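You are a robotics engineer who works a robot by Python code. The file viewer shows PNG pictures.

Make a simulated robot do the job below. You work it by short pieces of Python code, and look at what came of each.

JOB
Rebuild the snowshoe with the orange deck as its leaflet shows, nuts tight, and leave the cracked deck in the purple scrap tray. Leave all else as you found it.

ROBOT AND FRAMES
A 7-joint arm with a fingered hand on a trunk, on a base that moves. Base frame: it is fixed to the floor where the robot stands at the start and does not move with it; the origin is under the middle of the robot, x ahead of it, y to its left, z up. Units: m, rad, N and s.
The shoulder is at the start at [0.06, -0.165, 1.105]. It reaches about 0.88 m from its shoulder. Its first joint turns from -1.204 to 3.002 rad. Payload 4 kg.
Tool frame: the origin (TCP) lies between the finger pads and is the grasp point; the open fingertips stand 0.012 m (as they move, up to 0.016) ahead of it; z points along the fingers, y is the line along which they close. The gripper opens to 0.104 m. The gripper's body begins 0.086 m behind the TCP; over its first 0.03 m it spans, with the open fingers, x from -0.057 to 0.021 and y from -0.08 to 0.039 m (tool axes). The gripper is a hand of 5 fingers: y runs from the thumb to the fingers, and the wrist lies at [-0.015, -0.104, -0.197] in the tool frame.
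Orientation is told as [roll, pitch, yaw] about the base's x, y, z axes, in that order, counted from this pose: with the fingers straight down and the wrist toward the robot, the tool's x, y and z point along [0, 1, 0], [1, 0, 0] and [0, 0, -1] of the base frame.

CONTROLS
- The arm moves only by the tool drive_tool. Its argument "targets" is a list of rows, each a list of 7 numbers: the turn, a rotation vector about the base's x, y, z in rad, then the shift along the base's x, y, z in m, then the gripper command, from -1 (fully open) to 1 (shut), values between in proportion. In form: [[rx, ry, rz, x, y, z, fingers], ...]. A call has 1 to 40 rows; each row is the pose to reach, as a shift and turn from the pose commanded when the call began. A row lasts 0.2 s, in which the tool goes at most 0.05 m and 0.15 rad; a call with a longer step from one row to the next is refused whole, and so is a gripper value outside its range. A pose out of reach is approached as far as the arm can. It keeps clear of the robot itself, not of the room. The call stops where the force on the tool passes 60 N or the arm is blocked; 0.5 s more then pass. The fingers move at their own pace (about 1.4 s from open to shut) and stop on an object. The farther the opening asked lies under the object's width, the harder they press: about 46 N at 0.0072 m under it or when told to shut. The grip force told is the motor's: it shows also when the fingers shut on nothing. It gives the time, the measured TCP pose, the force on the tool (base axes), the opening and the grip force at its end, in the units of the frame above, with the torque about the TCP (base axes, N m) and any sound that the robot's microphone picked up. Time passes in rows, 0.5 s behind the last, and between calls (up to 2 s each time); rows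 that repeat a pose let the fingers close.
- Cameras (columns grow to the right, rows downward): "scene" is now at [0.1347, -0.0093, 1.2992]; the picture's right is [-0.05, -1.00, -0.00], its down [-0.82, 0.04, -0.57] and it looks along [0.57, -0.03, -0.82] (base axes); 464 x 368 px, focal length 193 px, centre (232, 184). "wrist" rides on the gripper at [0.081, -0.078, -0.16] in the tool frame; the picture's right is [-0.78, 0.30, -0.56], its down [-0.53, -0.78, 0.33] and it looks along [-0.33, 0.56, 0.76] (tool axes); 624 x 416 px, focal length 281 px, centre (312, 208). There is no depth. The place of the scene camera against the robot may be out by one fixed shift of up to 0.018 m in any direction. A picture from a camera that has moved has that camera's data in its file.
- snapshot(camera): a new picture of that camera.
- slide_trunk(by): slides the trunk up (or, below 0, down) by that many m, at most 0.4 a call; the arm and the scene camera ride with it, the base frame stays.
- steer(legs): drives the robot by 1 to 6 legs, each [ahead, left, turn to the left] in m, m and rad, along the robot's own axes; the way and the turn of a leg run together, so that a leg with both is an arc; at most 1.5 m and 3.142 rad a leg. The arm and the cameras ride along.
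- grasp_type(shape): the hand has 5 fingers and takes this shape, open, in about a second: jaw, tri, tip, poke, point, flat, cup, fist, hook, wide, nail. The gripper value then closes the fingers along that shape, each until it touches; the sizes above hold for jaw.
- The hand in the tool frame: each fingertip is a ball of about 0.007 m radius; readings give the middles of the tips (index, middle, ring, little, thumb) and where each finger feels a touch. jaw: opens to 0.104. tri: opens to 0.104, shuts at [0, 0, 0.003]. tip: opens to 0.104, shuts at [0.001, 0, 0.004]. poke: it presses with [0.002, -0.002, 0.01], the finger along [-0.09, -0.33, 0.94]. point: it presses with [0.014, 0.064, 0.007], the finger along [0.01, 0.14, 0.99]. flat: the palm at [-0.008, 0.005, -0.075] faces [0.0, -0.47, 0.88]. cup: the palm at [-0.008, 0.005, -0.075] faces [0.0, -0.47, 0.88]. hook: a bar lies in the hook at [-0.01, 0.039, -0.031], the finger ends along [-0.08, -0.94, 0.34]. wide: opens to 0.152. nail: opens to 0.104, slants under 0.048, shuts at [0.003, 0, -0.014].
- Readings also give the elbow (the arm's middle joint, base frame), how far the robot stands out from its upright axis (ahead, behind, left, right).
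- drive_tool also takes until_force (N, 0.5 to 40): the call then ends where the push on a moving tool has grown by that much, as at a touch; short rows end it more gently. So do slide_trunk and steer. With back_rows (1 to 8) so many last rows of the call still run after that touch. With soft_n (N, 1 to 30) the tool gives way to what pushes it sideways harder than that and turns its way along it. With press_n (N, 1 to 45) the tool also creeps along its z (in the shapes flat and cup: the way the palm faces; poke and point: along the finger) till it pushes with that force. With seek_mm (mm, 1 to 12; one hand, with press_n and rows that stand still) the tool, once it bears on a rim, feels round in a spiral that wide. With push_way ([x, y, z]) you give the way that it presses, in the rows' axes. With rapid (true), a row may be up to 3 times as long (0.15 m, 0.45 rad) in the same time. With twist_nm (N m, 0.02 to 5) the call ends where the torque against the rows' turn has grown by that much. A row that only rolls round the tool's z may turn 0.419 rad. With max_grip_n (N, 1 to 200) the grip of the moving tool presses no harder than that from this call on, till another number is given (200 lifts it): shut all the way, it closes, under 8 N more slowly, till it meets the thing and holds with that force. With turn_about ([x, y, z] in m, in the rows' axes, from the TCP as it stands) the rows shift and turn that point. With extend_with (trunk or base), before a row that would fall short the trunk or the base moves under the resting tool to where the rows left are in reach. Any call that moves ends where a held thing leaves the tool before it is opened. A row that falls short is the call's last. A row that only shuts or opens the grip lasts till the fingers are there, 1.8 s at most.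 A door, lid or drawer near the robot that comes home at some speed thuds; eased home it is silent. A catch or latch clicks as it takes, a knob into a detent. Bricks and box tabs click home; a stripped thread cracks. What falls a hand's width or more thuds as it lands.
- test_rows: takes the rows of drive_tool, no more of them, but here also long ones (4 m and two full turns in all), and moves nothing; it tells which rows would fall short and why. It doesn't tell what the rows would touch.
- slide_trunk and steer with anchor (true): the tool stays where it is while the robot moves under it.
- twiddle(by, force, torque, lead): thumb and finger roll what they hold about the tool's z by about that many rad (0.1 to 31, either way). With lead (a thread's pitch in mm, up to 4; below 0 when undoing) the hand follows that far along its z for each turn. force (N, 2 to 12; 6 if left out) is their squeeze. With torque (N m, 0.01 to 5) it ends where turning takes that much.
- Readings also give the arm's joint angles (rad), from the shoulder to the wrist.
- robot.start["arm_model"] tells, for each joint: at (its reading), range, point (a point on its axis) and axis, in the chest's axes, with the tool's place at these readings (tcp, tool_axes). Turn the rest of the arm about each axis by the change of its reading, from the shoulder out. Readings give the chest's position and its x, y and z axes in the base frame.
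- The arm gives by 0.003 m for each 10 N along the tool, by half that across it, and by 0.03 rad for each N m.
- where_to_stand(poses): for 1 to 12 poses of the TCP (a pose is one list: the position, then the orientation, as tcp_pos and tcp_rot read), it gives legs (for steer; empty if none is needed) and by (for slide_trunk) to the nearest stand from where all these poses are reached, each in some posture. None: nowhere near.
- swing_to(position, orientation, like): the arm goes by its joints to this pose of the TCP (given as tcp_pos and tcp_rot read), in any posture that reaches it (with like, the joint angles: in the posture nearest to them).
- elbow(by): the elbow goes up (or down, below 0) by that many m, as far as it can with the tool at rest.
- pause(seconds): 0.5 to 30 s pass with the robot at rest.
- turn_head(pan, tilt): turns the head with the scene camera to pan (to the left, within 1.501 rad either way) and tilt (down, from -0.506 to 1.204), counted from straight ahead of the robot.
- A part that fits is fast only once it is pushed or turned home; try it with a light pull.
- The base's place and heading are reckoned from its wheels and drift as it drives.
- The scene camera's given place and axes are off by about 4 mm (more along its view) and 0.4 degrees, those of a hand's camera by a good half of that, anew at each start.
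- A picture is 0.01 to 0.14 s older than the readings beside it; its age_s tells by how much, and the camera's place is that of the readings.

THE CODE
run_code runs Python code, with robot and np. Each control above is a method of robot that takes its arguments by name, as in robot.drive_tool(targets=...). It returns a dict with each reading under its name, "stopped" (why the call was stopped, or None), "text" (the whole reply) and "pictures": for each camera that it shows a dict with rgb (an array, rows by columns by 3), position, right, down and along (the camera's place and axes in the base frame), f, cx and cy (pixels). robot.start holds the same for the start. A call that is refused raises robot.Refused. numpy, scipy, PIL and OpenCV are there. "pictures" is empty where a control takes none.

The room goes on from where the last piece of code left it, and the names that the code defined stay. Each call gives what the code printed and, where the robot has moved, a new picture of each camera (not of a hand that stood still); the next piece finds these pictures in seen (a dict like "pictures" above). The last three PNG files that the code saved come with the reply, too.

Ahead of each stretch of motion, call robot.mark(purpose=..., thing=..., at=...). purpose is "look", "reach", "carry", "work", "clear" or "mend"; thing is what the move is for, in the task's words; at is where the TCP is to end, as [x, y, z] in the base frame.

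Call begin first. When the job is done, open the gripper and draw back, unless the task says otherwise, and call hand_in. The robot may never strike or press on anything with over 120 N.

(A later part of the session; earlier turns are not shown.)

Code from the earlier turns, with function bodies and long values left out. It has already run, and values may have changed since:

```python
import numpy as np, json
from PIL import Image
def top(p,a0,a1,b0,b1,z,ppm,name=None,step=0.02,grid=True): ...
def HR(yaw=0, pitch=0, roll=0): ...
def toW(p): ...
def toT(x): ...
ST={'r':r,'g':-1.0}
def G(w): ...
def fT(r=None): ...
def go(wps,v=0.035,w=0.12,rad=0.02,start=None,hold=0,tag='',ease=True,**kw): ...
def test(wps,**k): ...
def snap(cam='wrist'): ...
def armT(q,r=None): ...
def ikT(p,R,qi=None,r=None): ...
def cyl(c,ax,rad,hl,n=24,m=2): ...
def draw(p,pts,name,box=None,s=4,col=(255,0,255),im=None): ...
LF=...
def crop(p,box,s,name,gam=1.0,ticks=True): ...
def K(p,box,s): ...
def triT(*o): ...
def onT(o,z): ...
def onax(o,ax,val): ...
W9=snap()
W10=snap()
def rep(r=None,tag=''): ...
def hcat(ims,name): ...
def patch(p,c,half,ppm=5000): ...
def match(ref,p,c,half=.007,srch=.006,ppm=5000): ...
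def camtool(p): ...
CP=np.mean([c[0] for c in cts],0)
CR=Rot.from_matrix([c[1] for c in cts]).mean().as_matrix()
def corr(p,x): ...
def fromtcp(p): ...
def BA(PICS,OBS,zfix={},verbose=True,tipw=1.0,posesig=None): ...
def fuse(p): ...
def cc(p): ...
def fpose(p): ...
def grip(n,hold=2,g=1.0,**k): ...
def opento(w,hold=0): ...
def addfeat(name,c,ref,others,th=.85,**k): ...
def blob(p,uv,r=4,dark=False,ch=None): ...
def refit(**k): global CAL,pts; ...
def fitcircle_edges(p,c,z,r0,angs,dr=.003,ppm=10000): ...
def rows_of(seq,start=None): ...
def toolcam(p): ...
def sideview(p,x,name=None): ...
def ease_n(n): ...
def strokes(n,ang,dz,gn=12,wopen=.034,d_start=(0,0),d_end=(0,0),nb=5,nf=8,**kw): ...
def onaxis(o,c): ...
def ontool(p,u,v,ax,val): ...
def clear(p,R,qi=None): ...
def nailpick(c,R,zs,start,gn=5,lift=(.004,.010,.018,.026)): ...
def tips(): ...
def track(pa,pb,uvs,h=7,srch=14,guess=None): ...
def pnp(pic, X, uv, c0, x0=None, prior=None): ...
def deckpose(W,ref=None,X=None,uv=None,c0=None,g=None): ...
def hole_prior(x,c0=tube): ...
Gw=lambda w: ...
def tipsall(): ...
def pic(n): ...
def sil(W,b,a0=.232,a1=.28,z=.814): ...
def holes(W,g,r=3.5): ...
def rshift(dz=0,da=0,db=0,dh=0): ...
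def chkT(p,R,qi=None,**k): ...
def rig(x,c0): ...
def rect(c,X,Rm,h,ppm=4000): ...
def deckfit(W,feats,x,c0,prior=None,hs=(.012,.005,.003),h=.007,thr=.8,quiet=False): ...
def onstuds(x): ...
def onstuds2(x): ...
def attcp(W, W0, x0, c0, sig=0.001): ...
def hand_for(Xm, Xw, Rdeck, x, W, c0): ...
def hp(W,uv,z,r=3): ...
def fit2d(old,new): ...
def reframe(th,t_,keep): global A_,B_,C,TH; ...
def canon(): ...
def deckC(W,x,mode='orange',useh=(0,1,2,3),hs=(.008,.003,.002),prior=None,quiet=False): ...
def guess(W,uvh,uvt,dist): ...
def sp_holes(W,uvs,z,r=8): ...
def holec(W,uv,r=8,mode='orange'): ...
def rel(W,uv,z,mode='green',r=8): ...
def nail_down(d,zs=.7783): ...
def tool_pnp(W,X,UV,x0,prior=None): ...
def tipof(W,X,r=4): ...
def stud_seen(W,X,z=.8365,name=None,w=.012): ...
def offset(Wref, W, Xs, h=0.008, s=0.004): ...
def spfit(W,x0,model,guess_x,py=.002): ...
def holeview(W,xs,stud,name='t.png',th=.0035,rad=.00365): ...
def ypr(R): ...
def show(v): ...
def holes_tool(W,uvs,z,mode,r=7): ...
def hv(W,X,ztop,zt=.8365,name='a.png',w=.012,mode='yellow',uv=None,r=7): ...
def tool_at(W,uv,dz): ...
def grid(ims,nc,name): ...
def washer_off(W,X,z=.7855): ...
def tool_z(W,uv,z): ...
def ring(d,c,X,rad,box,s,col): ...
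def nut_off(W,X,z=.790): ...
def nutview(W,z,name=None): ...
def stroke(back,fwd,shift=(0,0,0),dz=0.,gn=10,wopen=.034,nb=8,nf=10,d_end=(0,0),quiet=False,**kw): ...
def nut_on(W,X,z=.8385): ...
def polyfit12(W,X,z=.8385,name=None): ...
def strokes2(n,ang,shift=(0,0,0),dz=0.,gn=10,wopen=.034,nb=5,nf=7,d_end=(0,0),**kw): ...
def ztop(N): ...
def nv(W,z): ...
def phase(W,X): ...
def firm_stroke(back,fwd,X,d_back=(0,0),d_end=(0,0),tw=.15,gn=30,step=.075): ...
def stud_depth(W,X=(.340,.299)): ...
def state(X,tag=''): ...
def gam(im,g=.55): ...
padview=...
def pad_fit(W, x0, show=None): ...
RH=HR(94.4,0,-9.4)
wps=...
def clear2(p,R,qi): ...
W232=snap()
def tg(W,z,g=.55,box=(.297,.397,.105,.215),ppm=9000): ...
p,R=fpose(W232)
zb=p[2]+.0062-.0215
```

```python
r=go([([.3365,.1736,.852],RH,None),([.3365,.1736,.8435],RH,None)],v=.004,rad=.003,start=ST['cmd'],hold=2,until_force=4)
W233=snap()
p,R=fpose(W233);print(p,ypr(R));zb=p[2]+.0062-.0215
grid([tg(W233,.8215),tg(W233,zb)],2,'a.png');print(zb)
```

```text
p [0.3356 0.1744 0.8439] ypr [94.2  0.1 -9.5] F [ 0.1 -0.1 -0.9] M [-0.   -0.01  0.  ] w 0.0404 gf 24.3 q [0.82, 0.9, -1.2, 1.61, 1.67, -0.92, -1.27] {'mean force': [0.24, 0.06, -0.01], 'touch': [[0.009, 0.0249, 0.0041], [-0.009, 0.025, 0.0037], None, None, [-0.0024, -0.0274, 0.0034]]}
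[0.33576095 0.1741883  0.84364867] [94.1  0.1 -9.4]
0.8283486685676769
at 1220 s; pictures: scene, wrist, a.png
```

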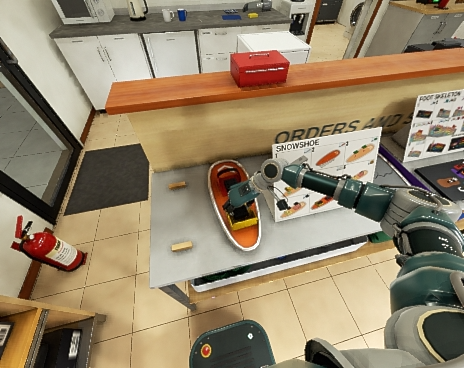

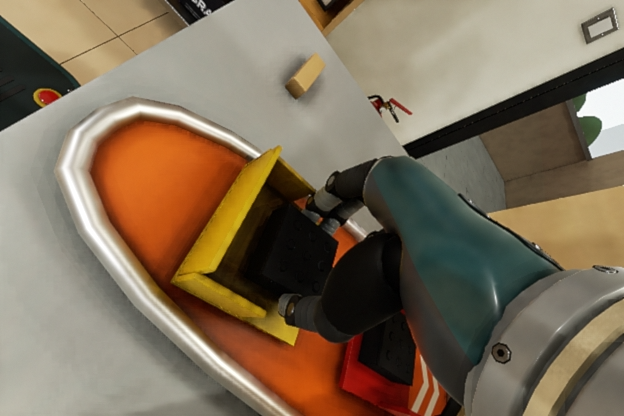

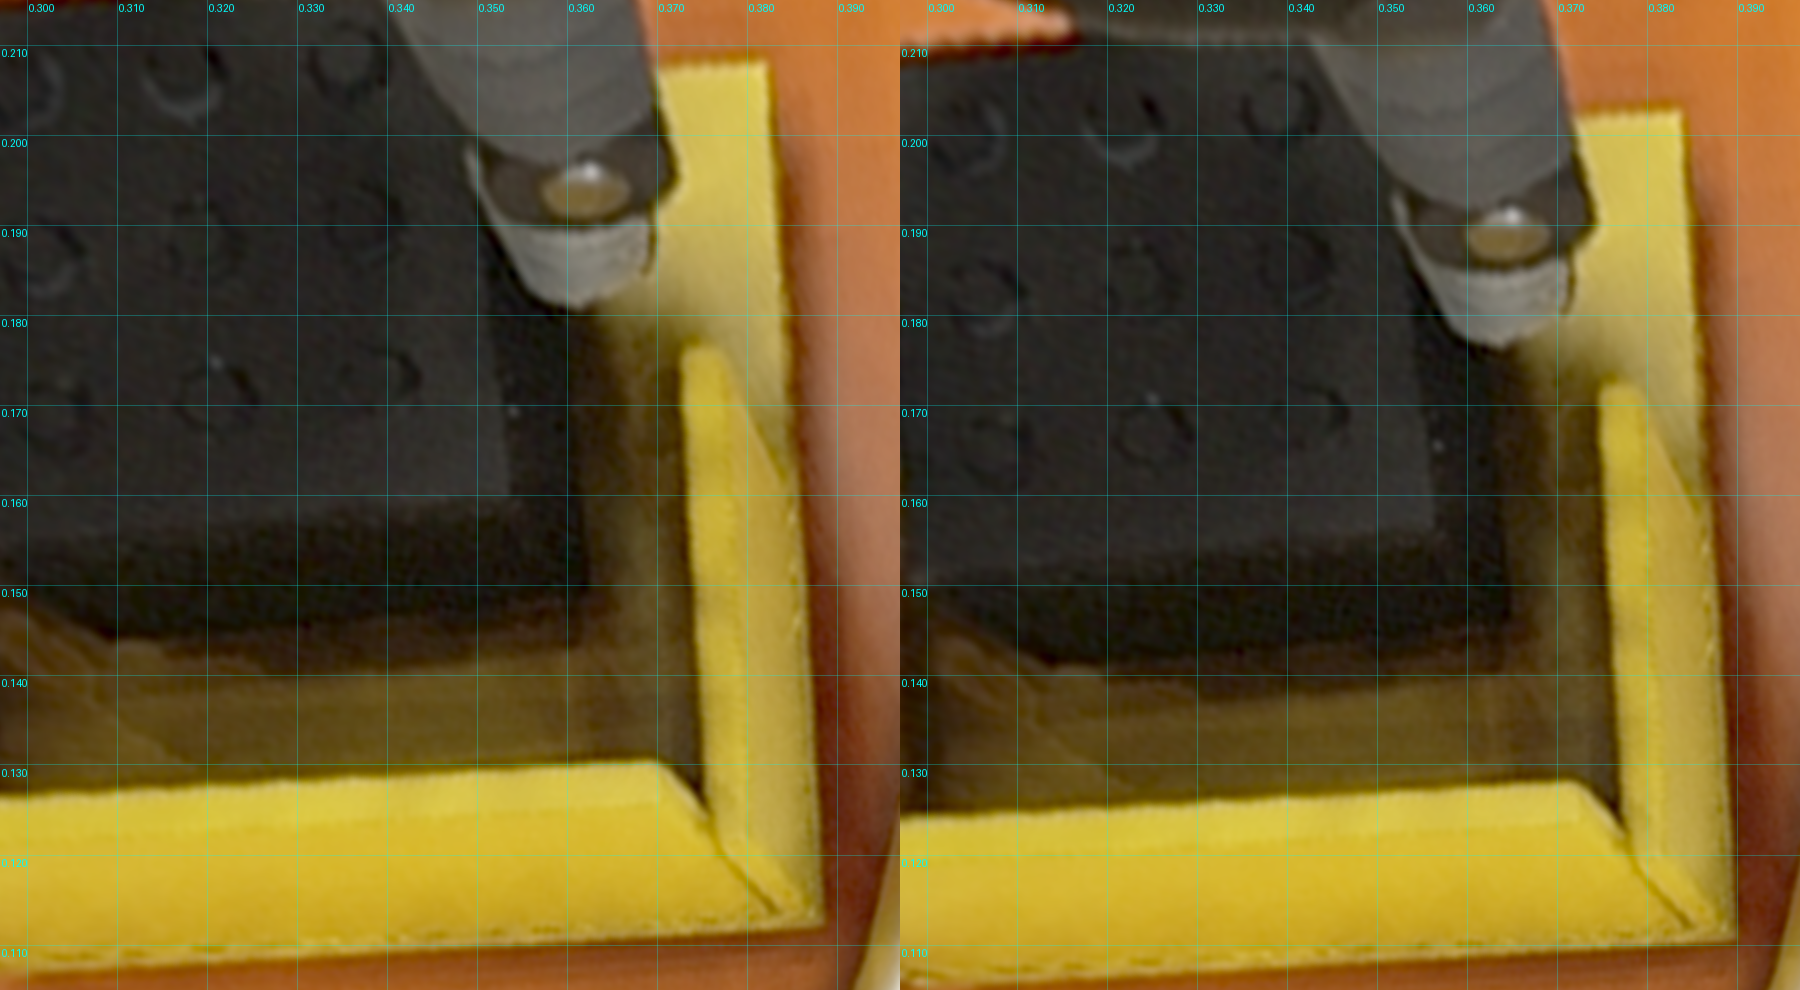

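```python
def pv(W,g=.6):
    im=np.asarray(padview(W,0.0062)).astype(float);im=np.clip((im-10)*2.4,0,255).astype('uint8');return Image.fromarray(im)
Wb=snap()
grid([pv(W232),pv(W233)],2,'a.png')
def tg2(W,z,box=(.297,.397,.105,.215),ppm=9000,k=5):
    c=dict(cc(W));c['rgb']=np.clip(np.asarray(c['rgb']).astype(float)*k,0,255).astype('uint8');return top(c,*box,z,ppm,None,step=.01)
grid([tg2(W233,zb),tg2(Wb,zb)],2,'b.png')
tipsall()
```

```text
tool [[0.0086, 0.0293, 0.0034], [-0.0089, 0.0286, 0.0039], [-0.0253, -0.0035, -0.0649], [-0.0019, -0.0308, 0.0032]]
   table [[0.3069, 0.1644, 0.8392], [0.3063, 0.1817, 0.8416], [0.3381, 0.1889, 0.9121], [0.3661, 0.1791, 0.841]]
at 1220 s; pictures: a.png, b.png
```

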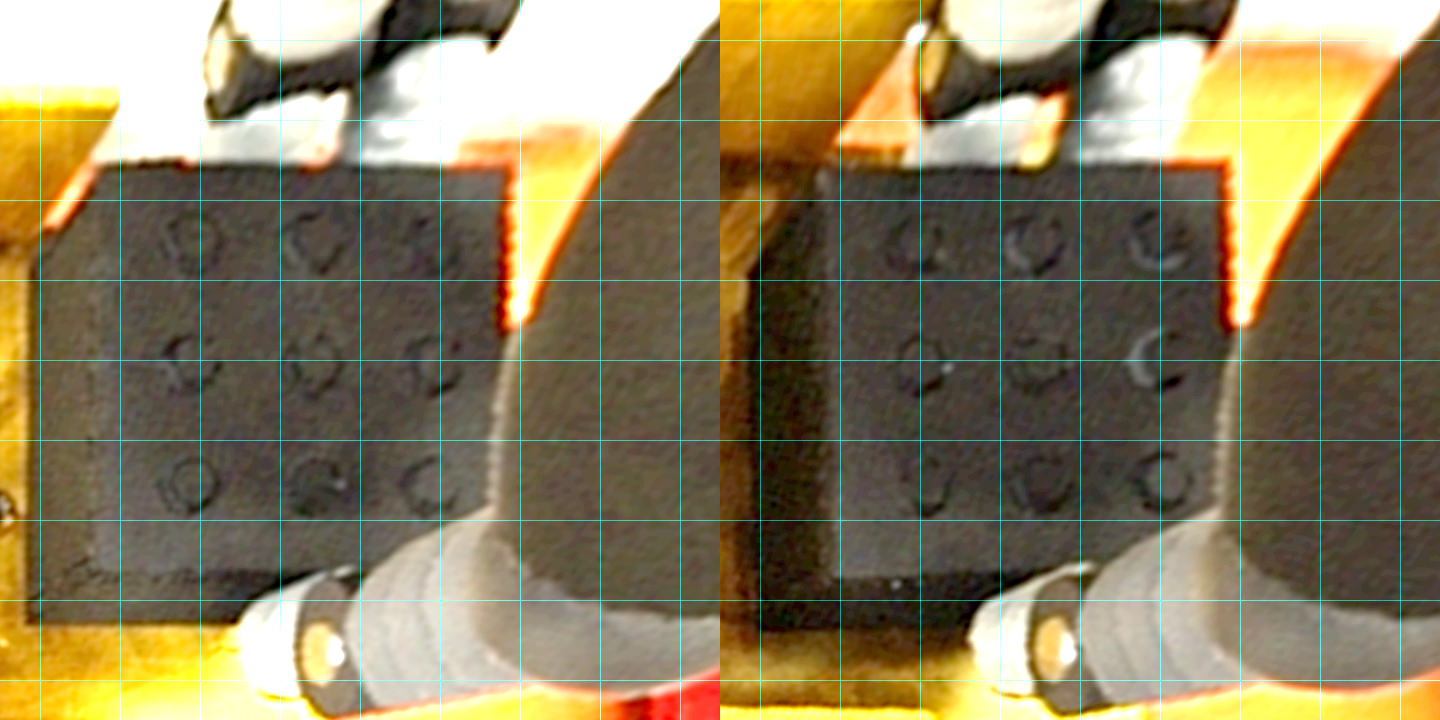

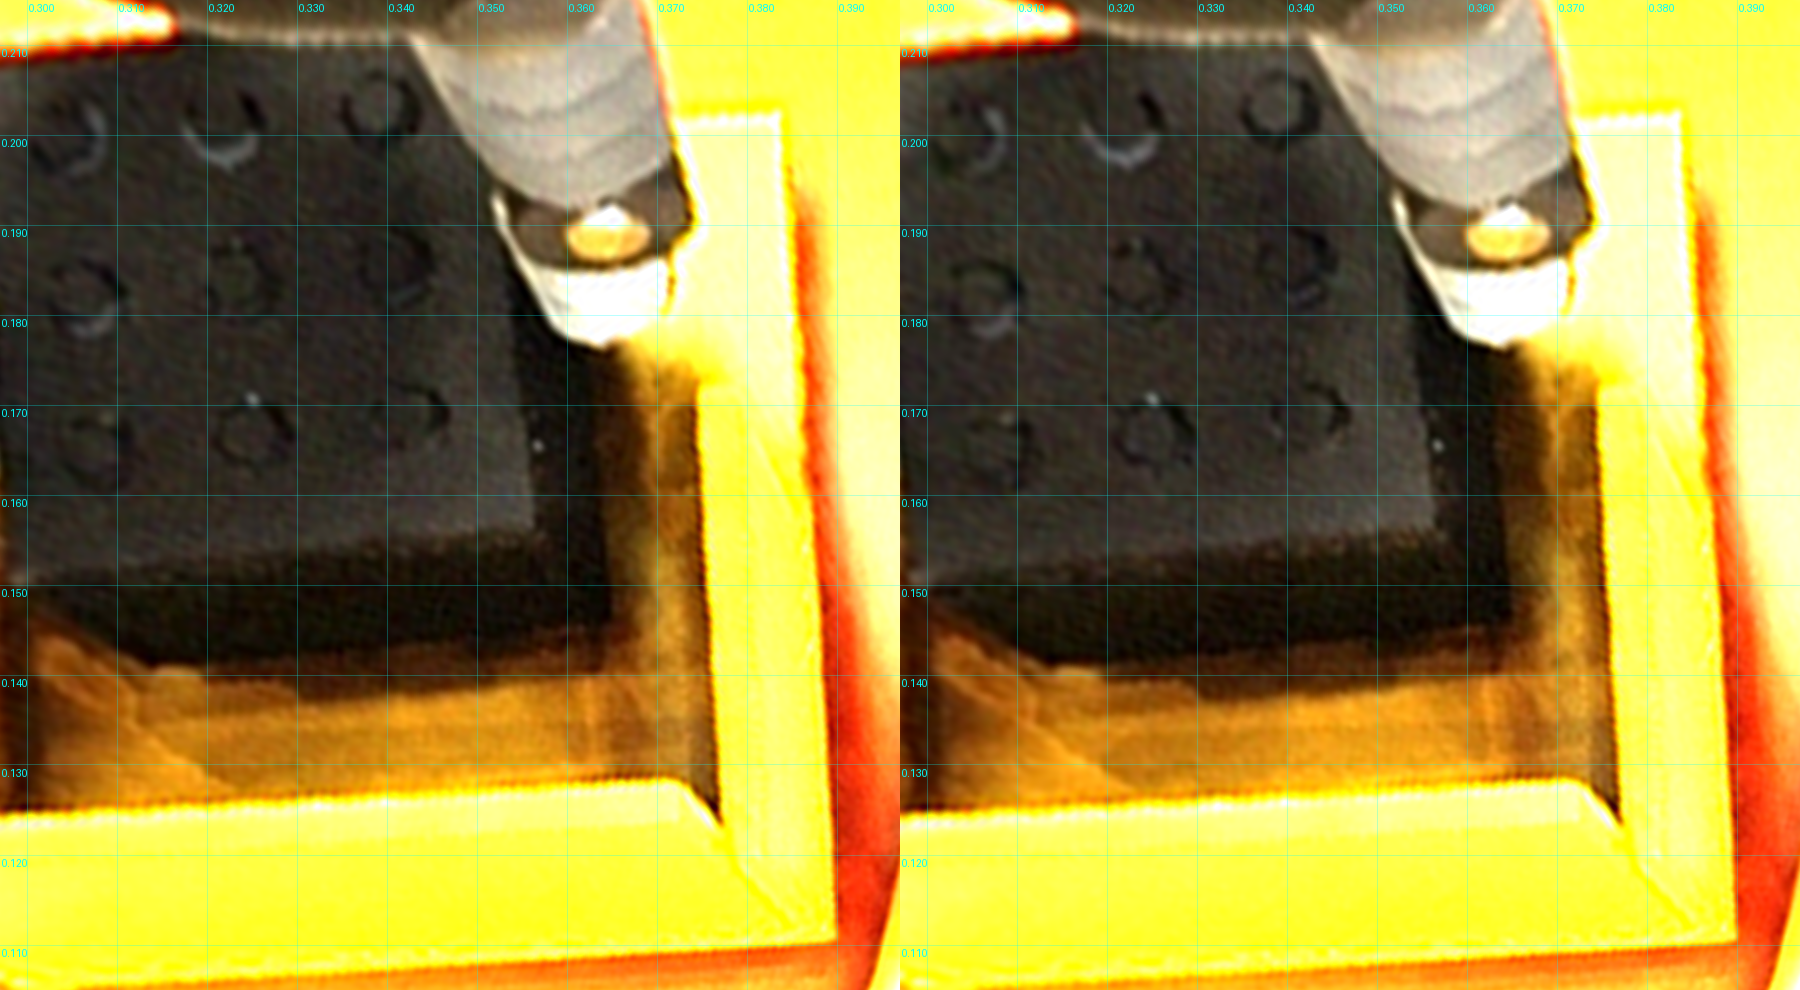

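```python
RH2=HR(92.4,0,-9.4)
r=go([([.3355,.1740,.8416],RH2,None)],v=.001,w=.015,start=ST['cmd'],hold=2,until_force=4)
W234=snap()
p,R=fpose(W234);print(p,ypr(R));zb=p[2]+.0062-.0215
grid([tg(W234,.8215),tg2(W234,zb,k=4)],2,'a.png');print(zb)
grid([pv(W233),pv(W234)],2,'b.png')
```

```text
p [0.3352 0.1742 0.8437] ypr [92.3  0.3 -9.2] F [ 0.9 -0.6 -0.4] M [ 0.02  0.01 -0.04] w 0.0406 gf 25.1 q [0.82, 0.9, -1.2, 1.61, 1.66, -0.89, -1.24] {'mean force': [-0.17, 0.23, 0.12], 'touch': [[0.0086, 0.0244, 0.0042], [-0.0087, 0.0253, 0.0042], None, None, [-0.0006, -0.0268, 0.0033]]}
[0.33493154 0.17505494 0.842232  ] [92.3  0.3 -9.2]
0.8269319957784367
at 1222 s; pictures: scene, wrist, a.png, b.png
```

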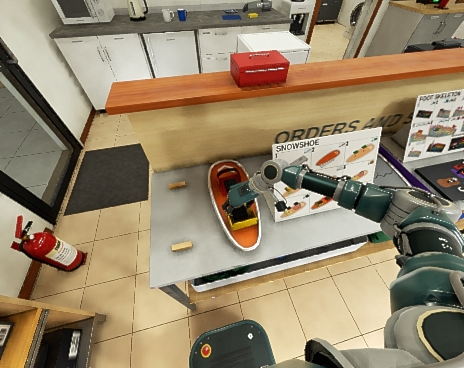

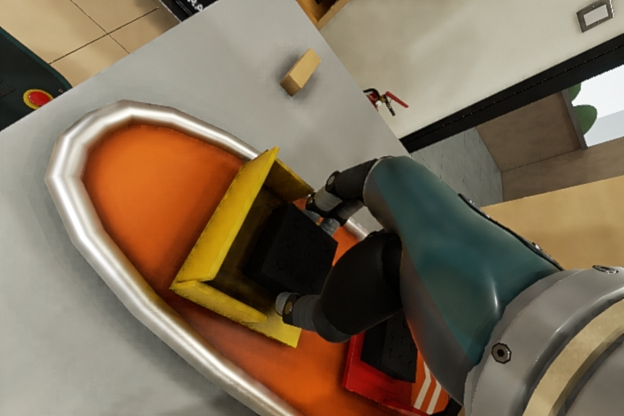

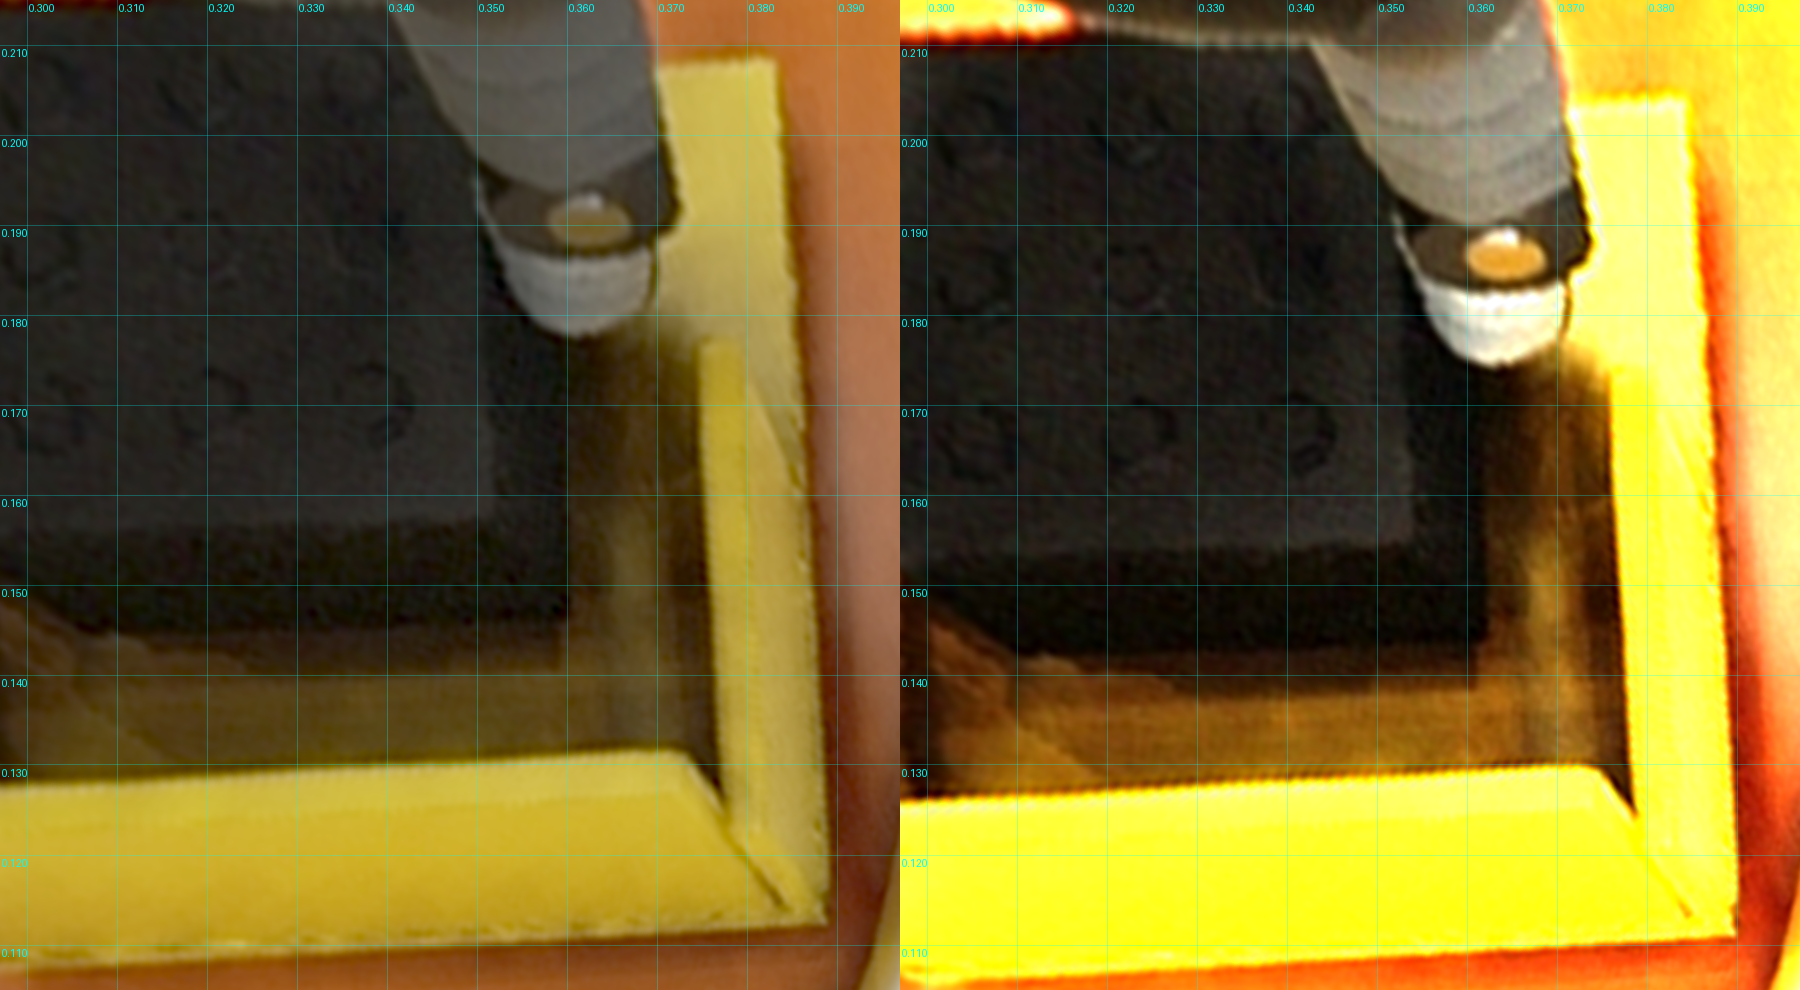

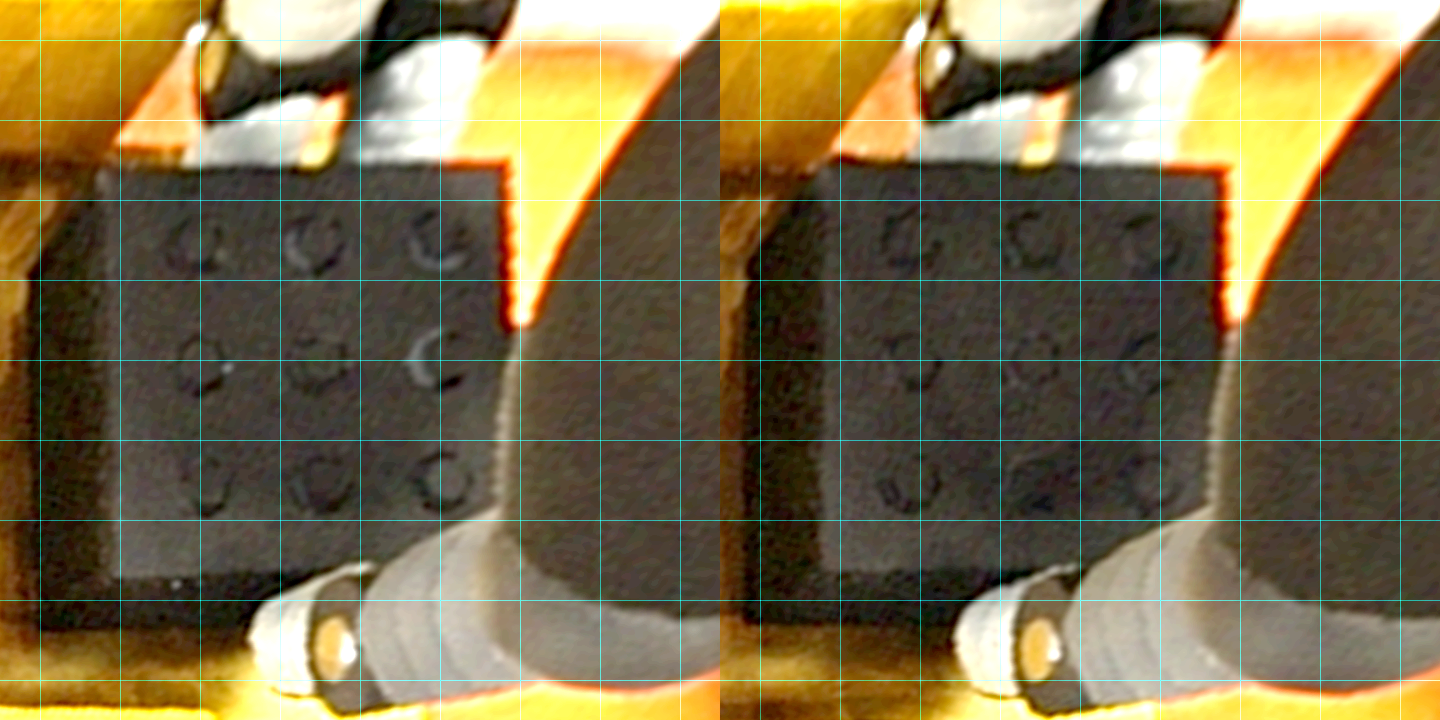

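```python
RH3=HR(93.8,0,-9.4)
robot.mark(purpose='work',thing='heel pad',at=toW(np.array([.3364,.1745,.8365])).tolist())
r=go([([.3364,.1745,.8412],RH3,None)],v=.001,w=.015,start=ST['cmd'],hold=1,until_force=3)
Wb=snap();p,R=fpose(Wb);print(p,ypr(R));zb=p[2]+.0062-.0215
grid([tg(Wb,.8215),tg2(Wb,zb,k=4)],2,'a.png');print(zb)
W235=Wb
grid([pv(W234),pv(W235)],2,'b.png')
```

```text
p [0.3353 0.1745 0.8414] ypr [93.8  0.  -9.2] F [-0.4 -0.  -0.3] M [-0.03 -0.01 -0.02] w 0.0406 gf 25.0 q [0.82, 0.9, -1.2, 1.6, 1.66, -0.92, -1.26] {'touch': [[0.0092, 0.025, 0.0043], [-0.0092, 0.025, 0.0036], None, None, [-0.0002, -0.0273, 0.0033]]}
[0.3348648  0.17442794 0.84116897] [93.7 -0.  -9.1]
0.8258689678295756
at 1223 s; pictures: scene, wrist, a.png, b.png
```

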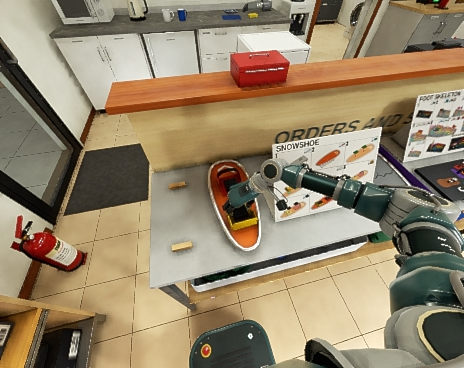

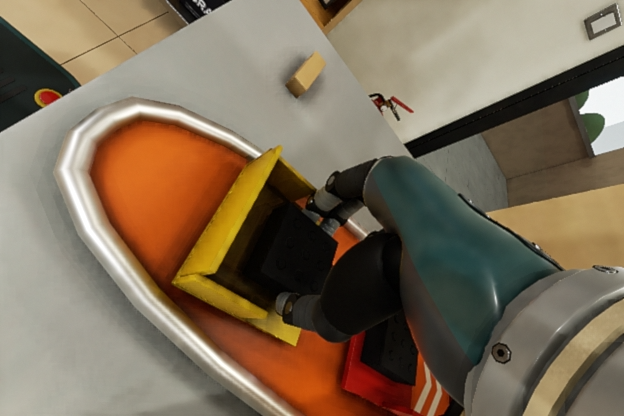

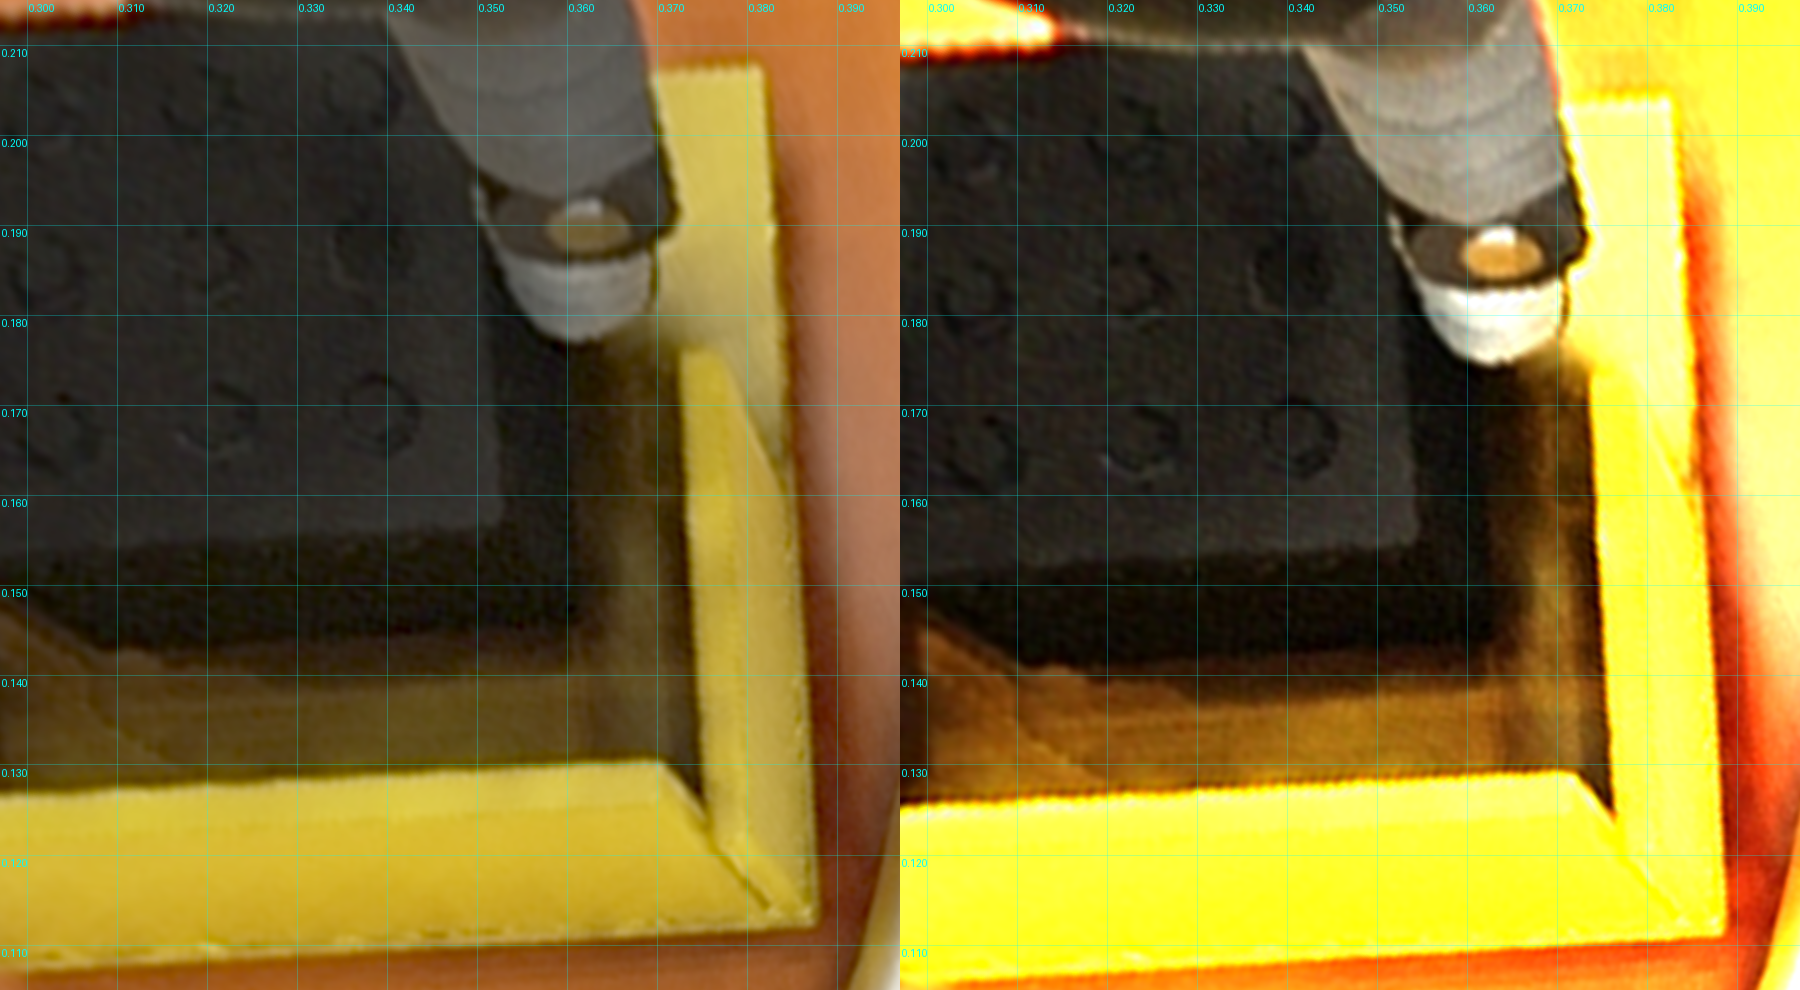

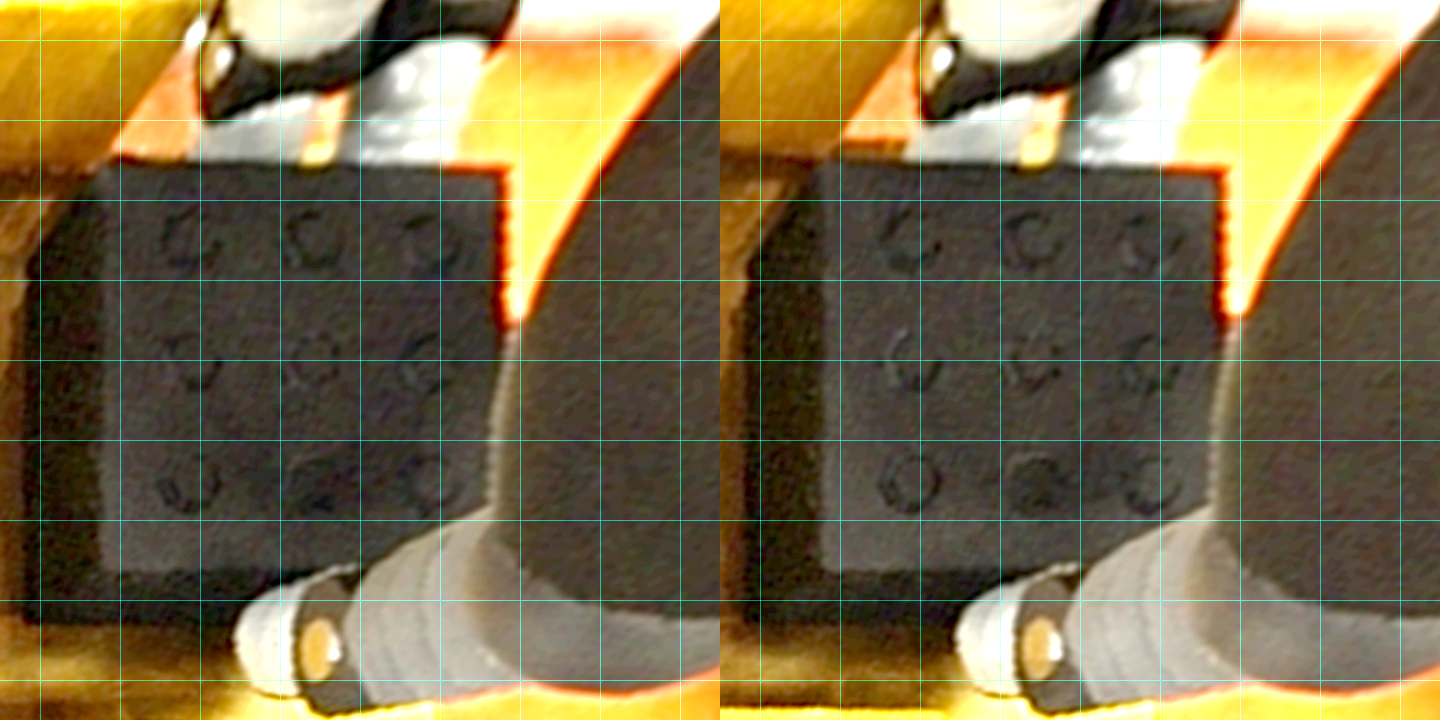

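```python
r=go([([.3363,.1751,.8408],RH3,None),([.3363,.1751,.8320],RH3,None)],v=.0008,rad=.0003,ease=False,start=ST['cmd'],hold=1,until_force=10)
print(r['text'][:400])
W236=snap();p,R=fpose(W236);print(p,ypr(R));zb=p[2]+.0062-.0215
grid([tg(W236,.8215),tg(W9,.8215)],2,'a.png');print(zb)
grid([pv(W235),pv(W236)],2,'b.png')
```

```text
p [0.3358 0.1745 0.838 ] ypr [93.8  0.1 -9.1] F [0.5 0.7 2.3] M [-0.03  0.05  0.  ] w 0.0404 gf 25.1 q [0.82, 0.88, -1.22, 1.58, 1.68, -0.91, -1.28] {'stopped': "stopped in row 12: the force on the tool changed by as much as was asked; the commanded pose now lies on the row's line, as far along as the tool got", 'touch': [[0.0091, 0.0254, 0.0043], [-0.0098, 0.0248, 0.0041], None, None, [0.0005, -0.0278, 0.0033]], 'heard': 'snap'}
time_s: 1226.0
tcp_pos: [0.7109, -0.1312, 0.838]
tcp_rot: [-0.158, -0.002, -2.933]
ft_force: [0.4, 0.8, 2.3]
moment: [-0.04, 0.04, 0.0]
width: 0.0404
grip_force: 25.1
shape: tri
fingertips: [[0.0086, 0.0293, 0.0034], [-0.0089, 0.0286, 0.0039], [-0.0253, -0.0035, -0.0649], [-0.0371, -0.0053, -0.07], [0.0012, -0.0309, 0.0023]]
touch: [[0.0091, 0.0254, 0.0043], [-0.0098, 0.0248, 0.0041], -, -, [0.000
[0.3350132  0.1751945  0.83766661] [93.8  0.1 -9. ]
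0.8223666102195201
at 1226 s; pictures: scene, wrist, a.png, b.png
```

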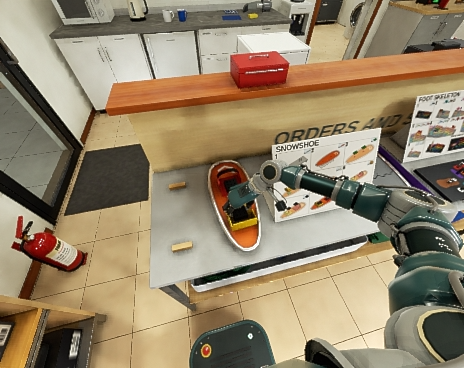

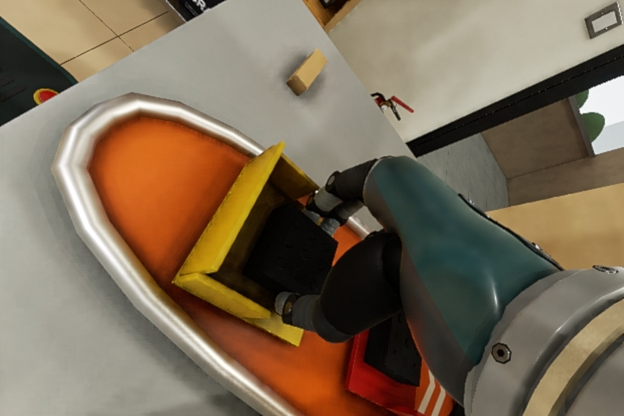

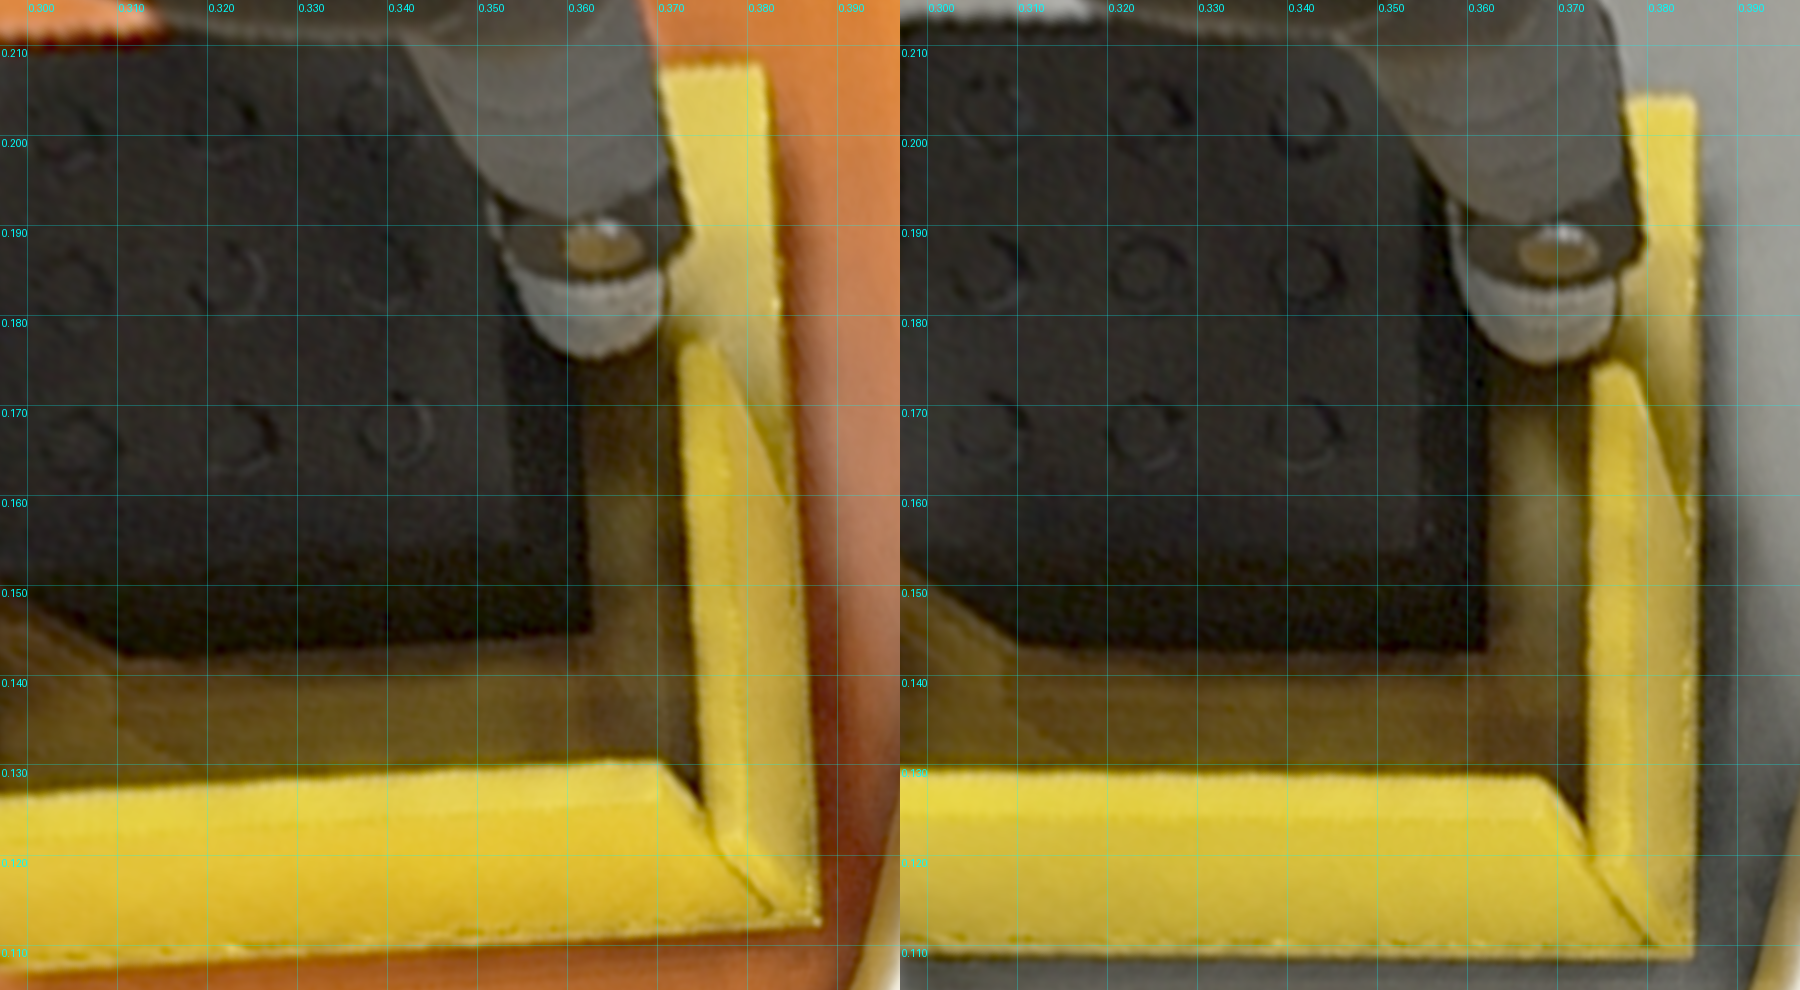

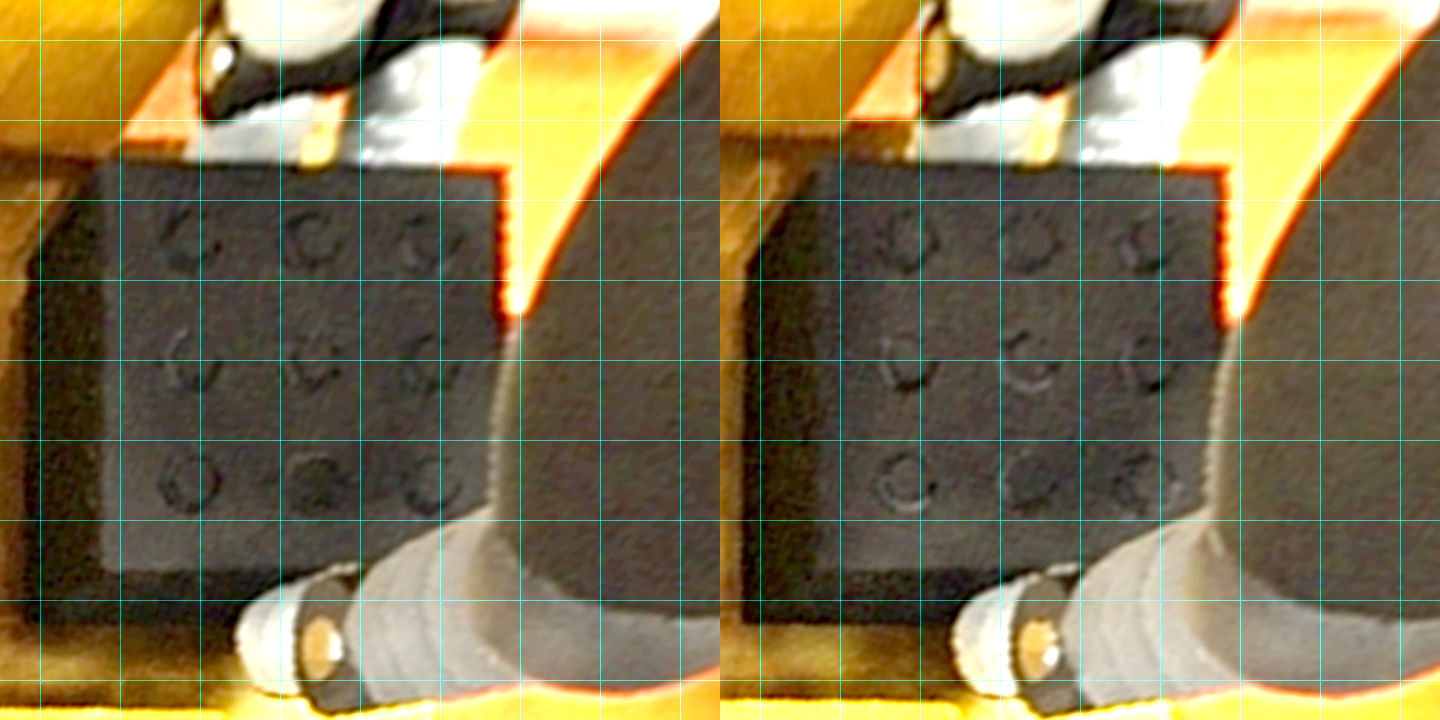

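```python
rows=[[0,0,0,0,0,.0005*(i+1),1.0] for i in range(8)]
r=robot.drive_tool(targets=rows,until_force=5);ST['r']=r;rep(r,'pull')
W237=snap();p,R=fpose(W237);print(p,ypr(R))
grid([tg(W237,.8215),tg(W236,.8215)],2,'a.png')
```

```text
pull p [0.3361 0.1749 0.839 ] ypr [93.7  0.  -9.3] F [-0.2  1.3  1.2] M [-0.01  0.02 -0.04] w 0.0404 gf 24.9 q [0.82, 0.89, -1.21, 1.59, 1.67, -0.9, -1.28] {'stopped': "stopped in row 7: the force on the tool changed by as much as was asked; the commanded pose now lies on the row's line, as far along as the tool got", 'touch': [[0.0087, 0.0255, 0.0038], [-0.0087, 0.0249, 0.0036], None, None, [-0.0007, -0.0268, 0.0032]], 'heard': 'pop'}
[0.33572199 0.17467804 0.83821983] [93.7  0.1 -9.2]
at 1228 s; pictures: scene, wrist, a.png
```

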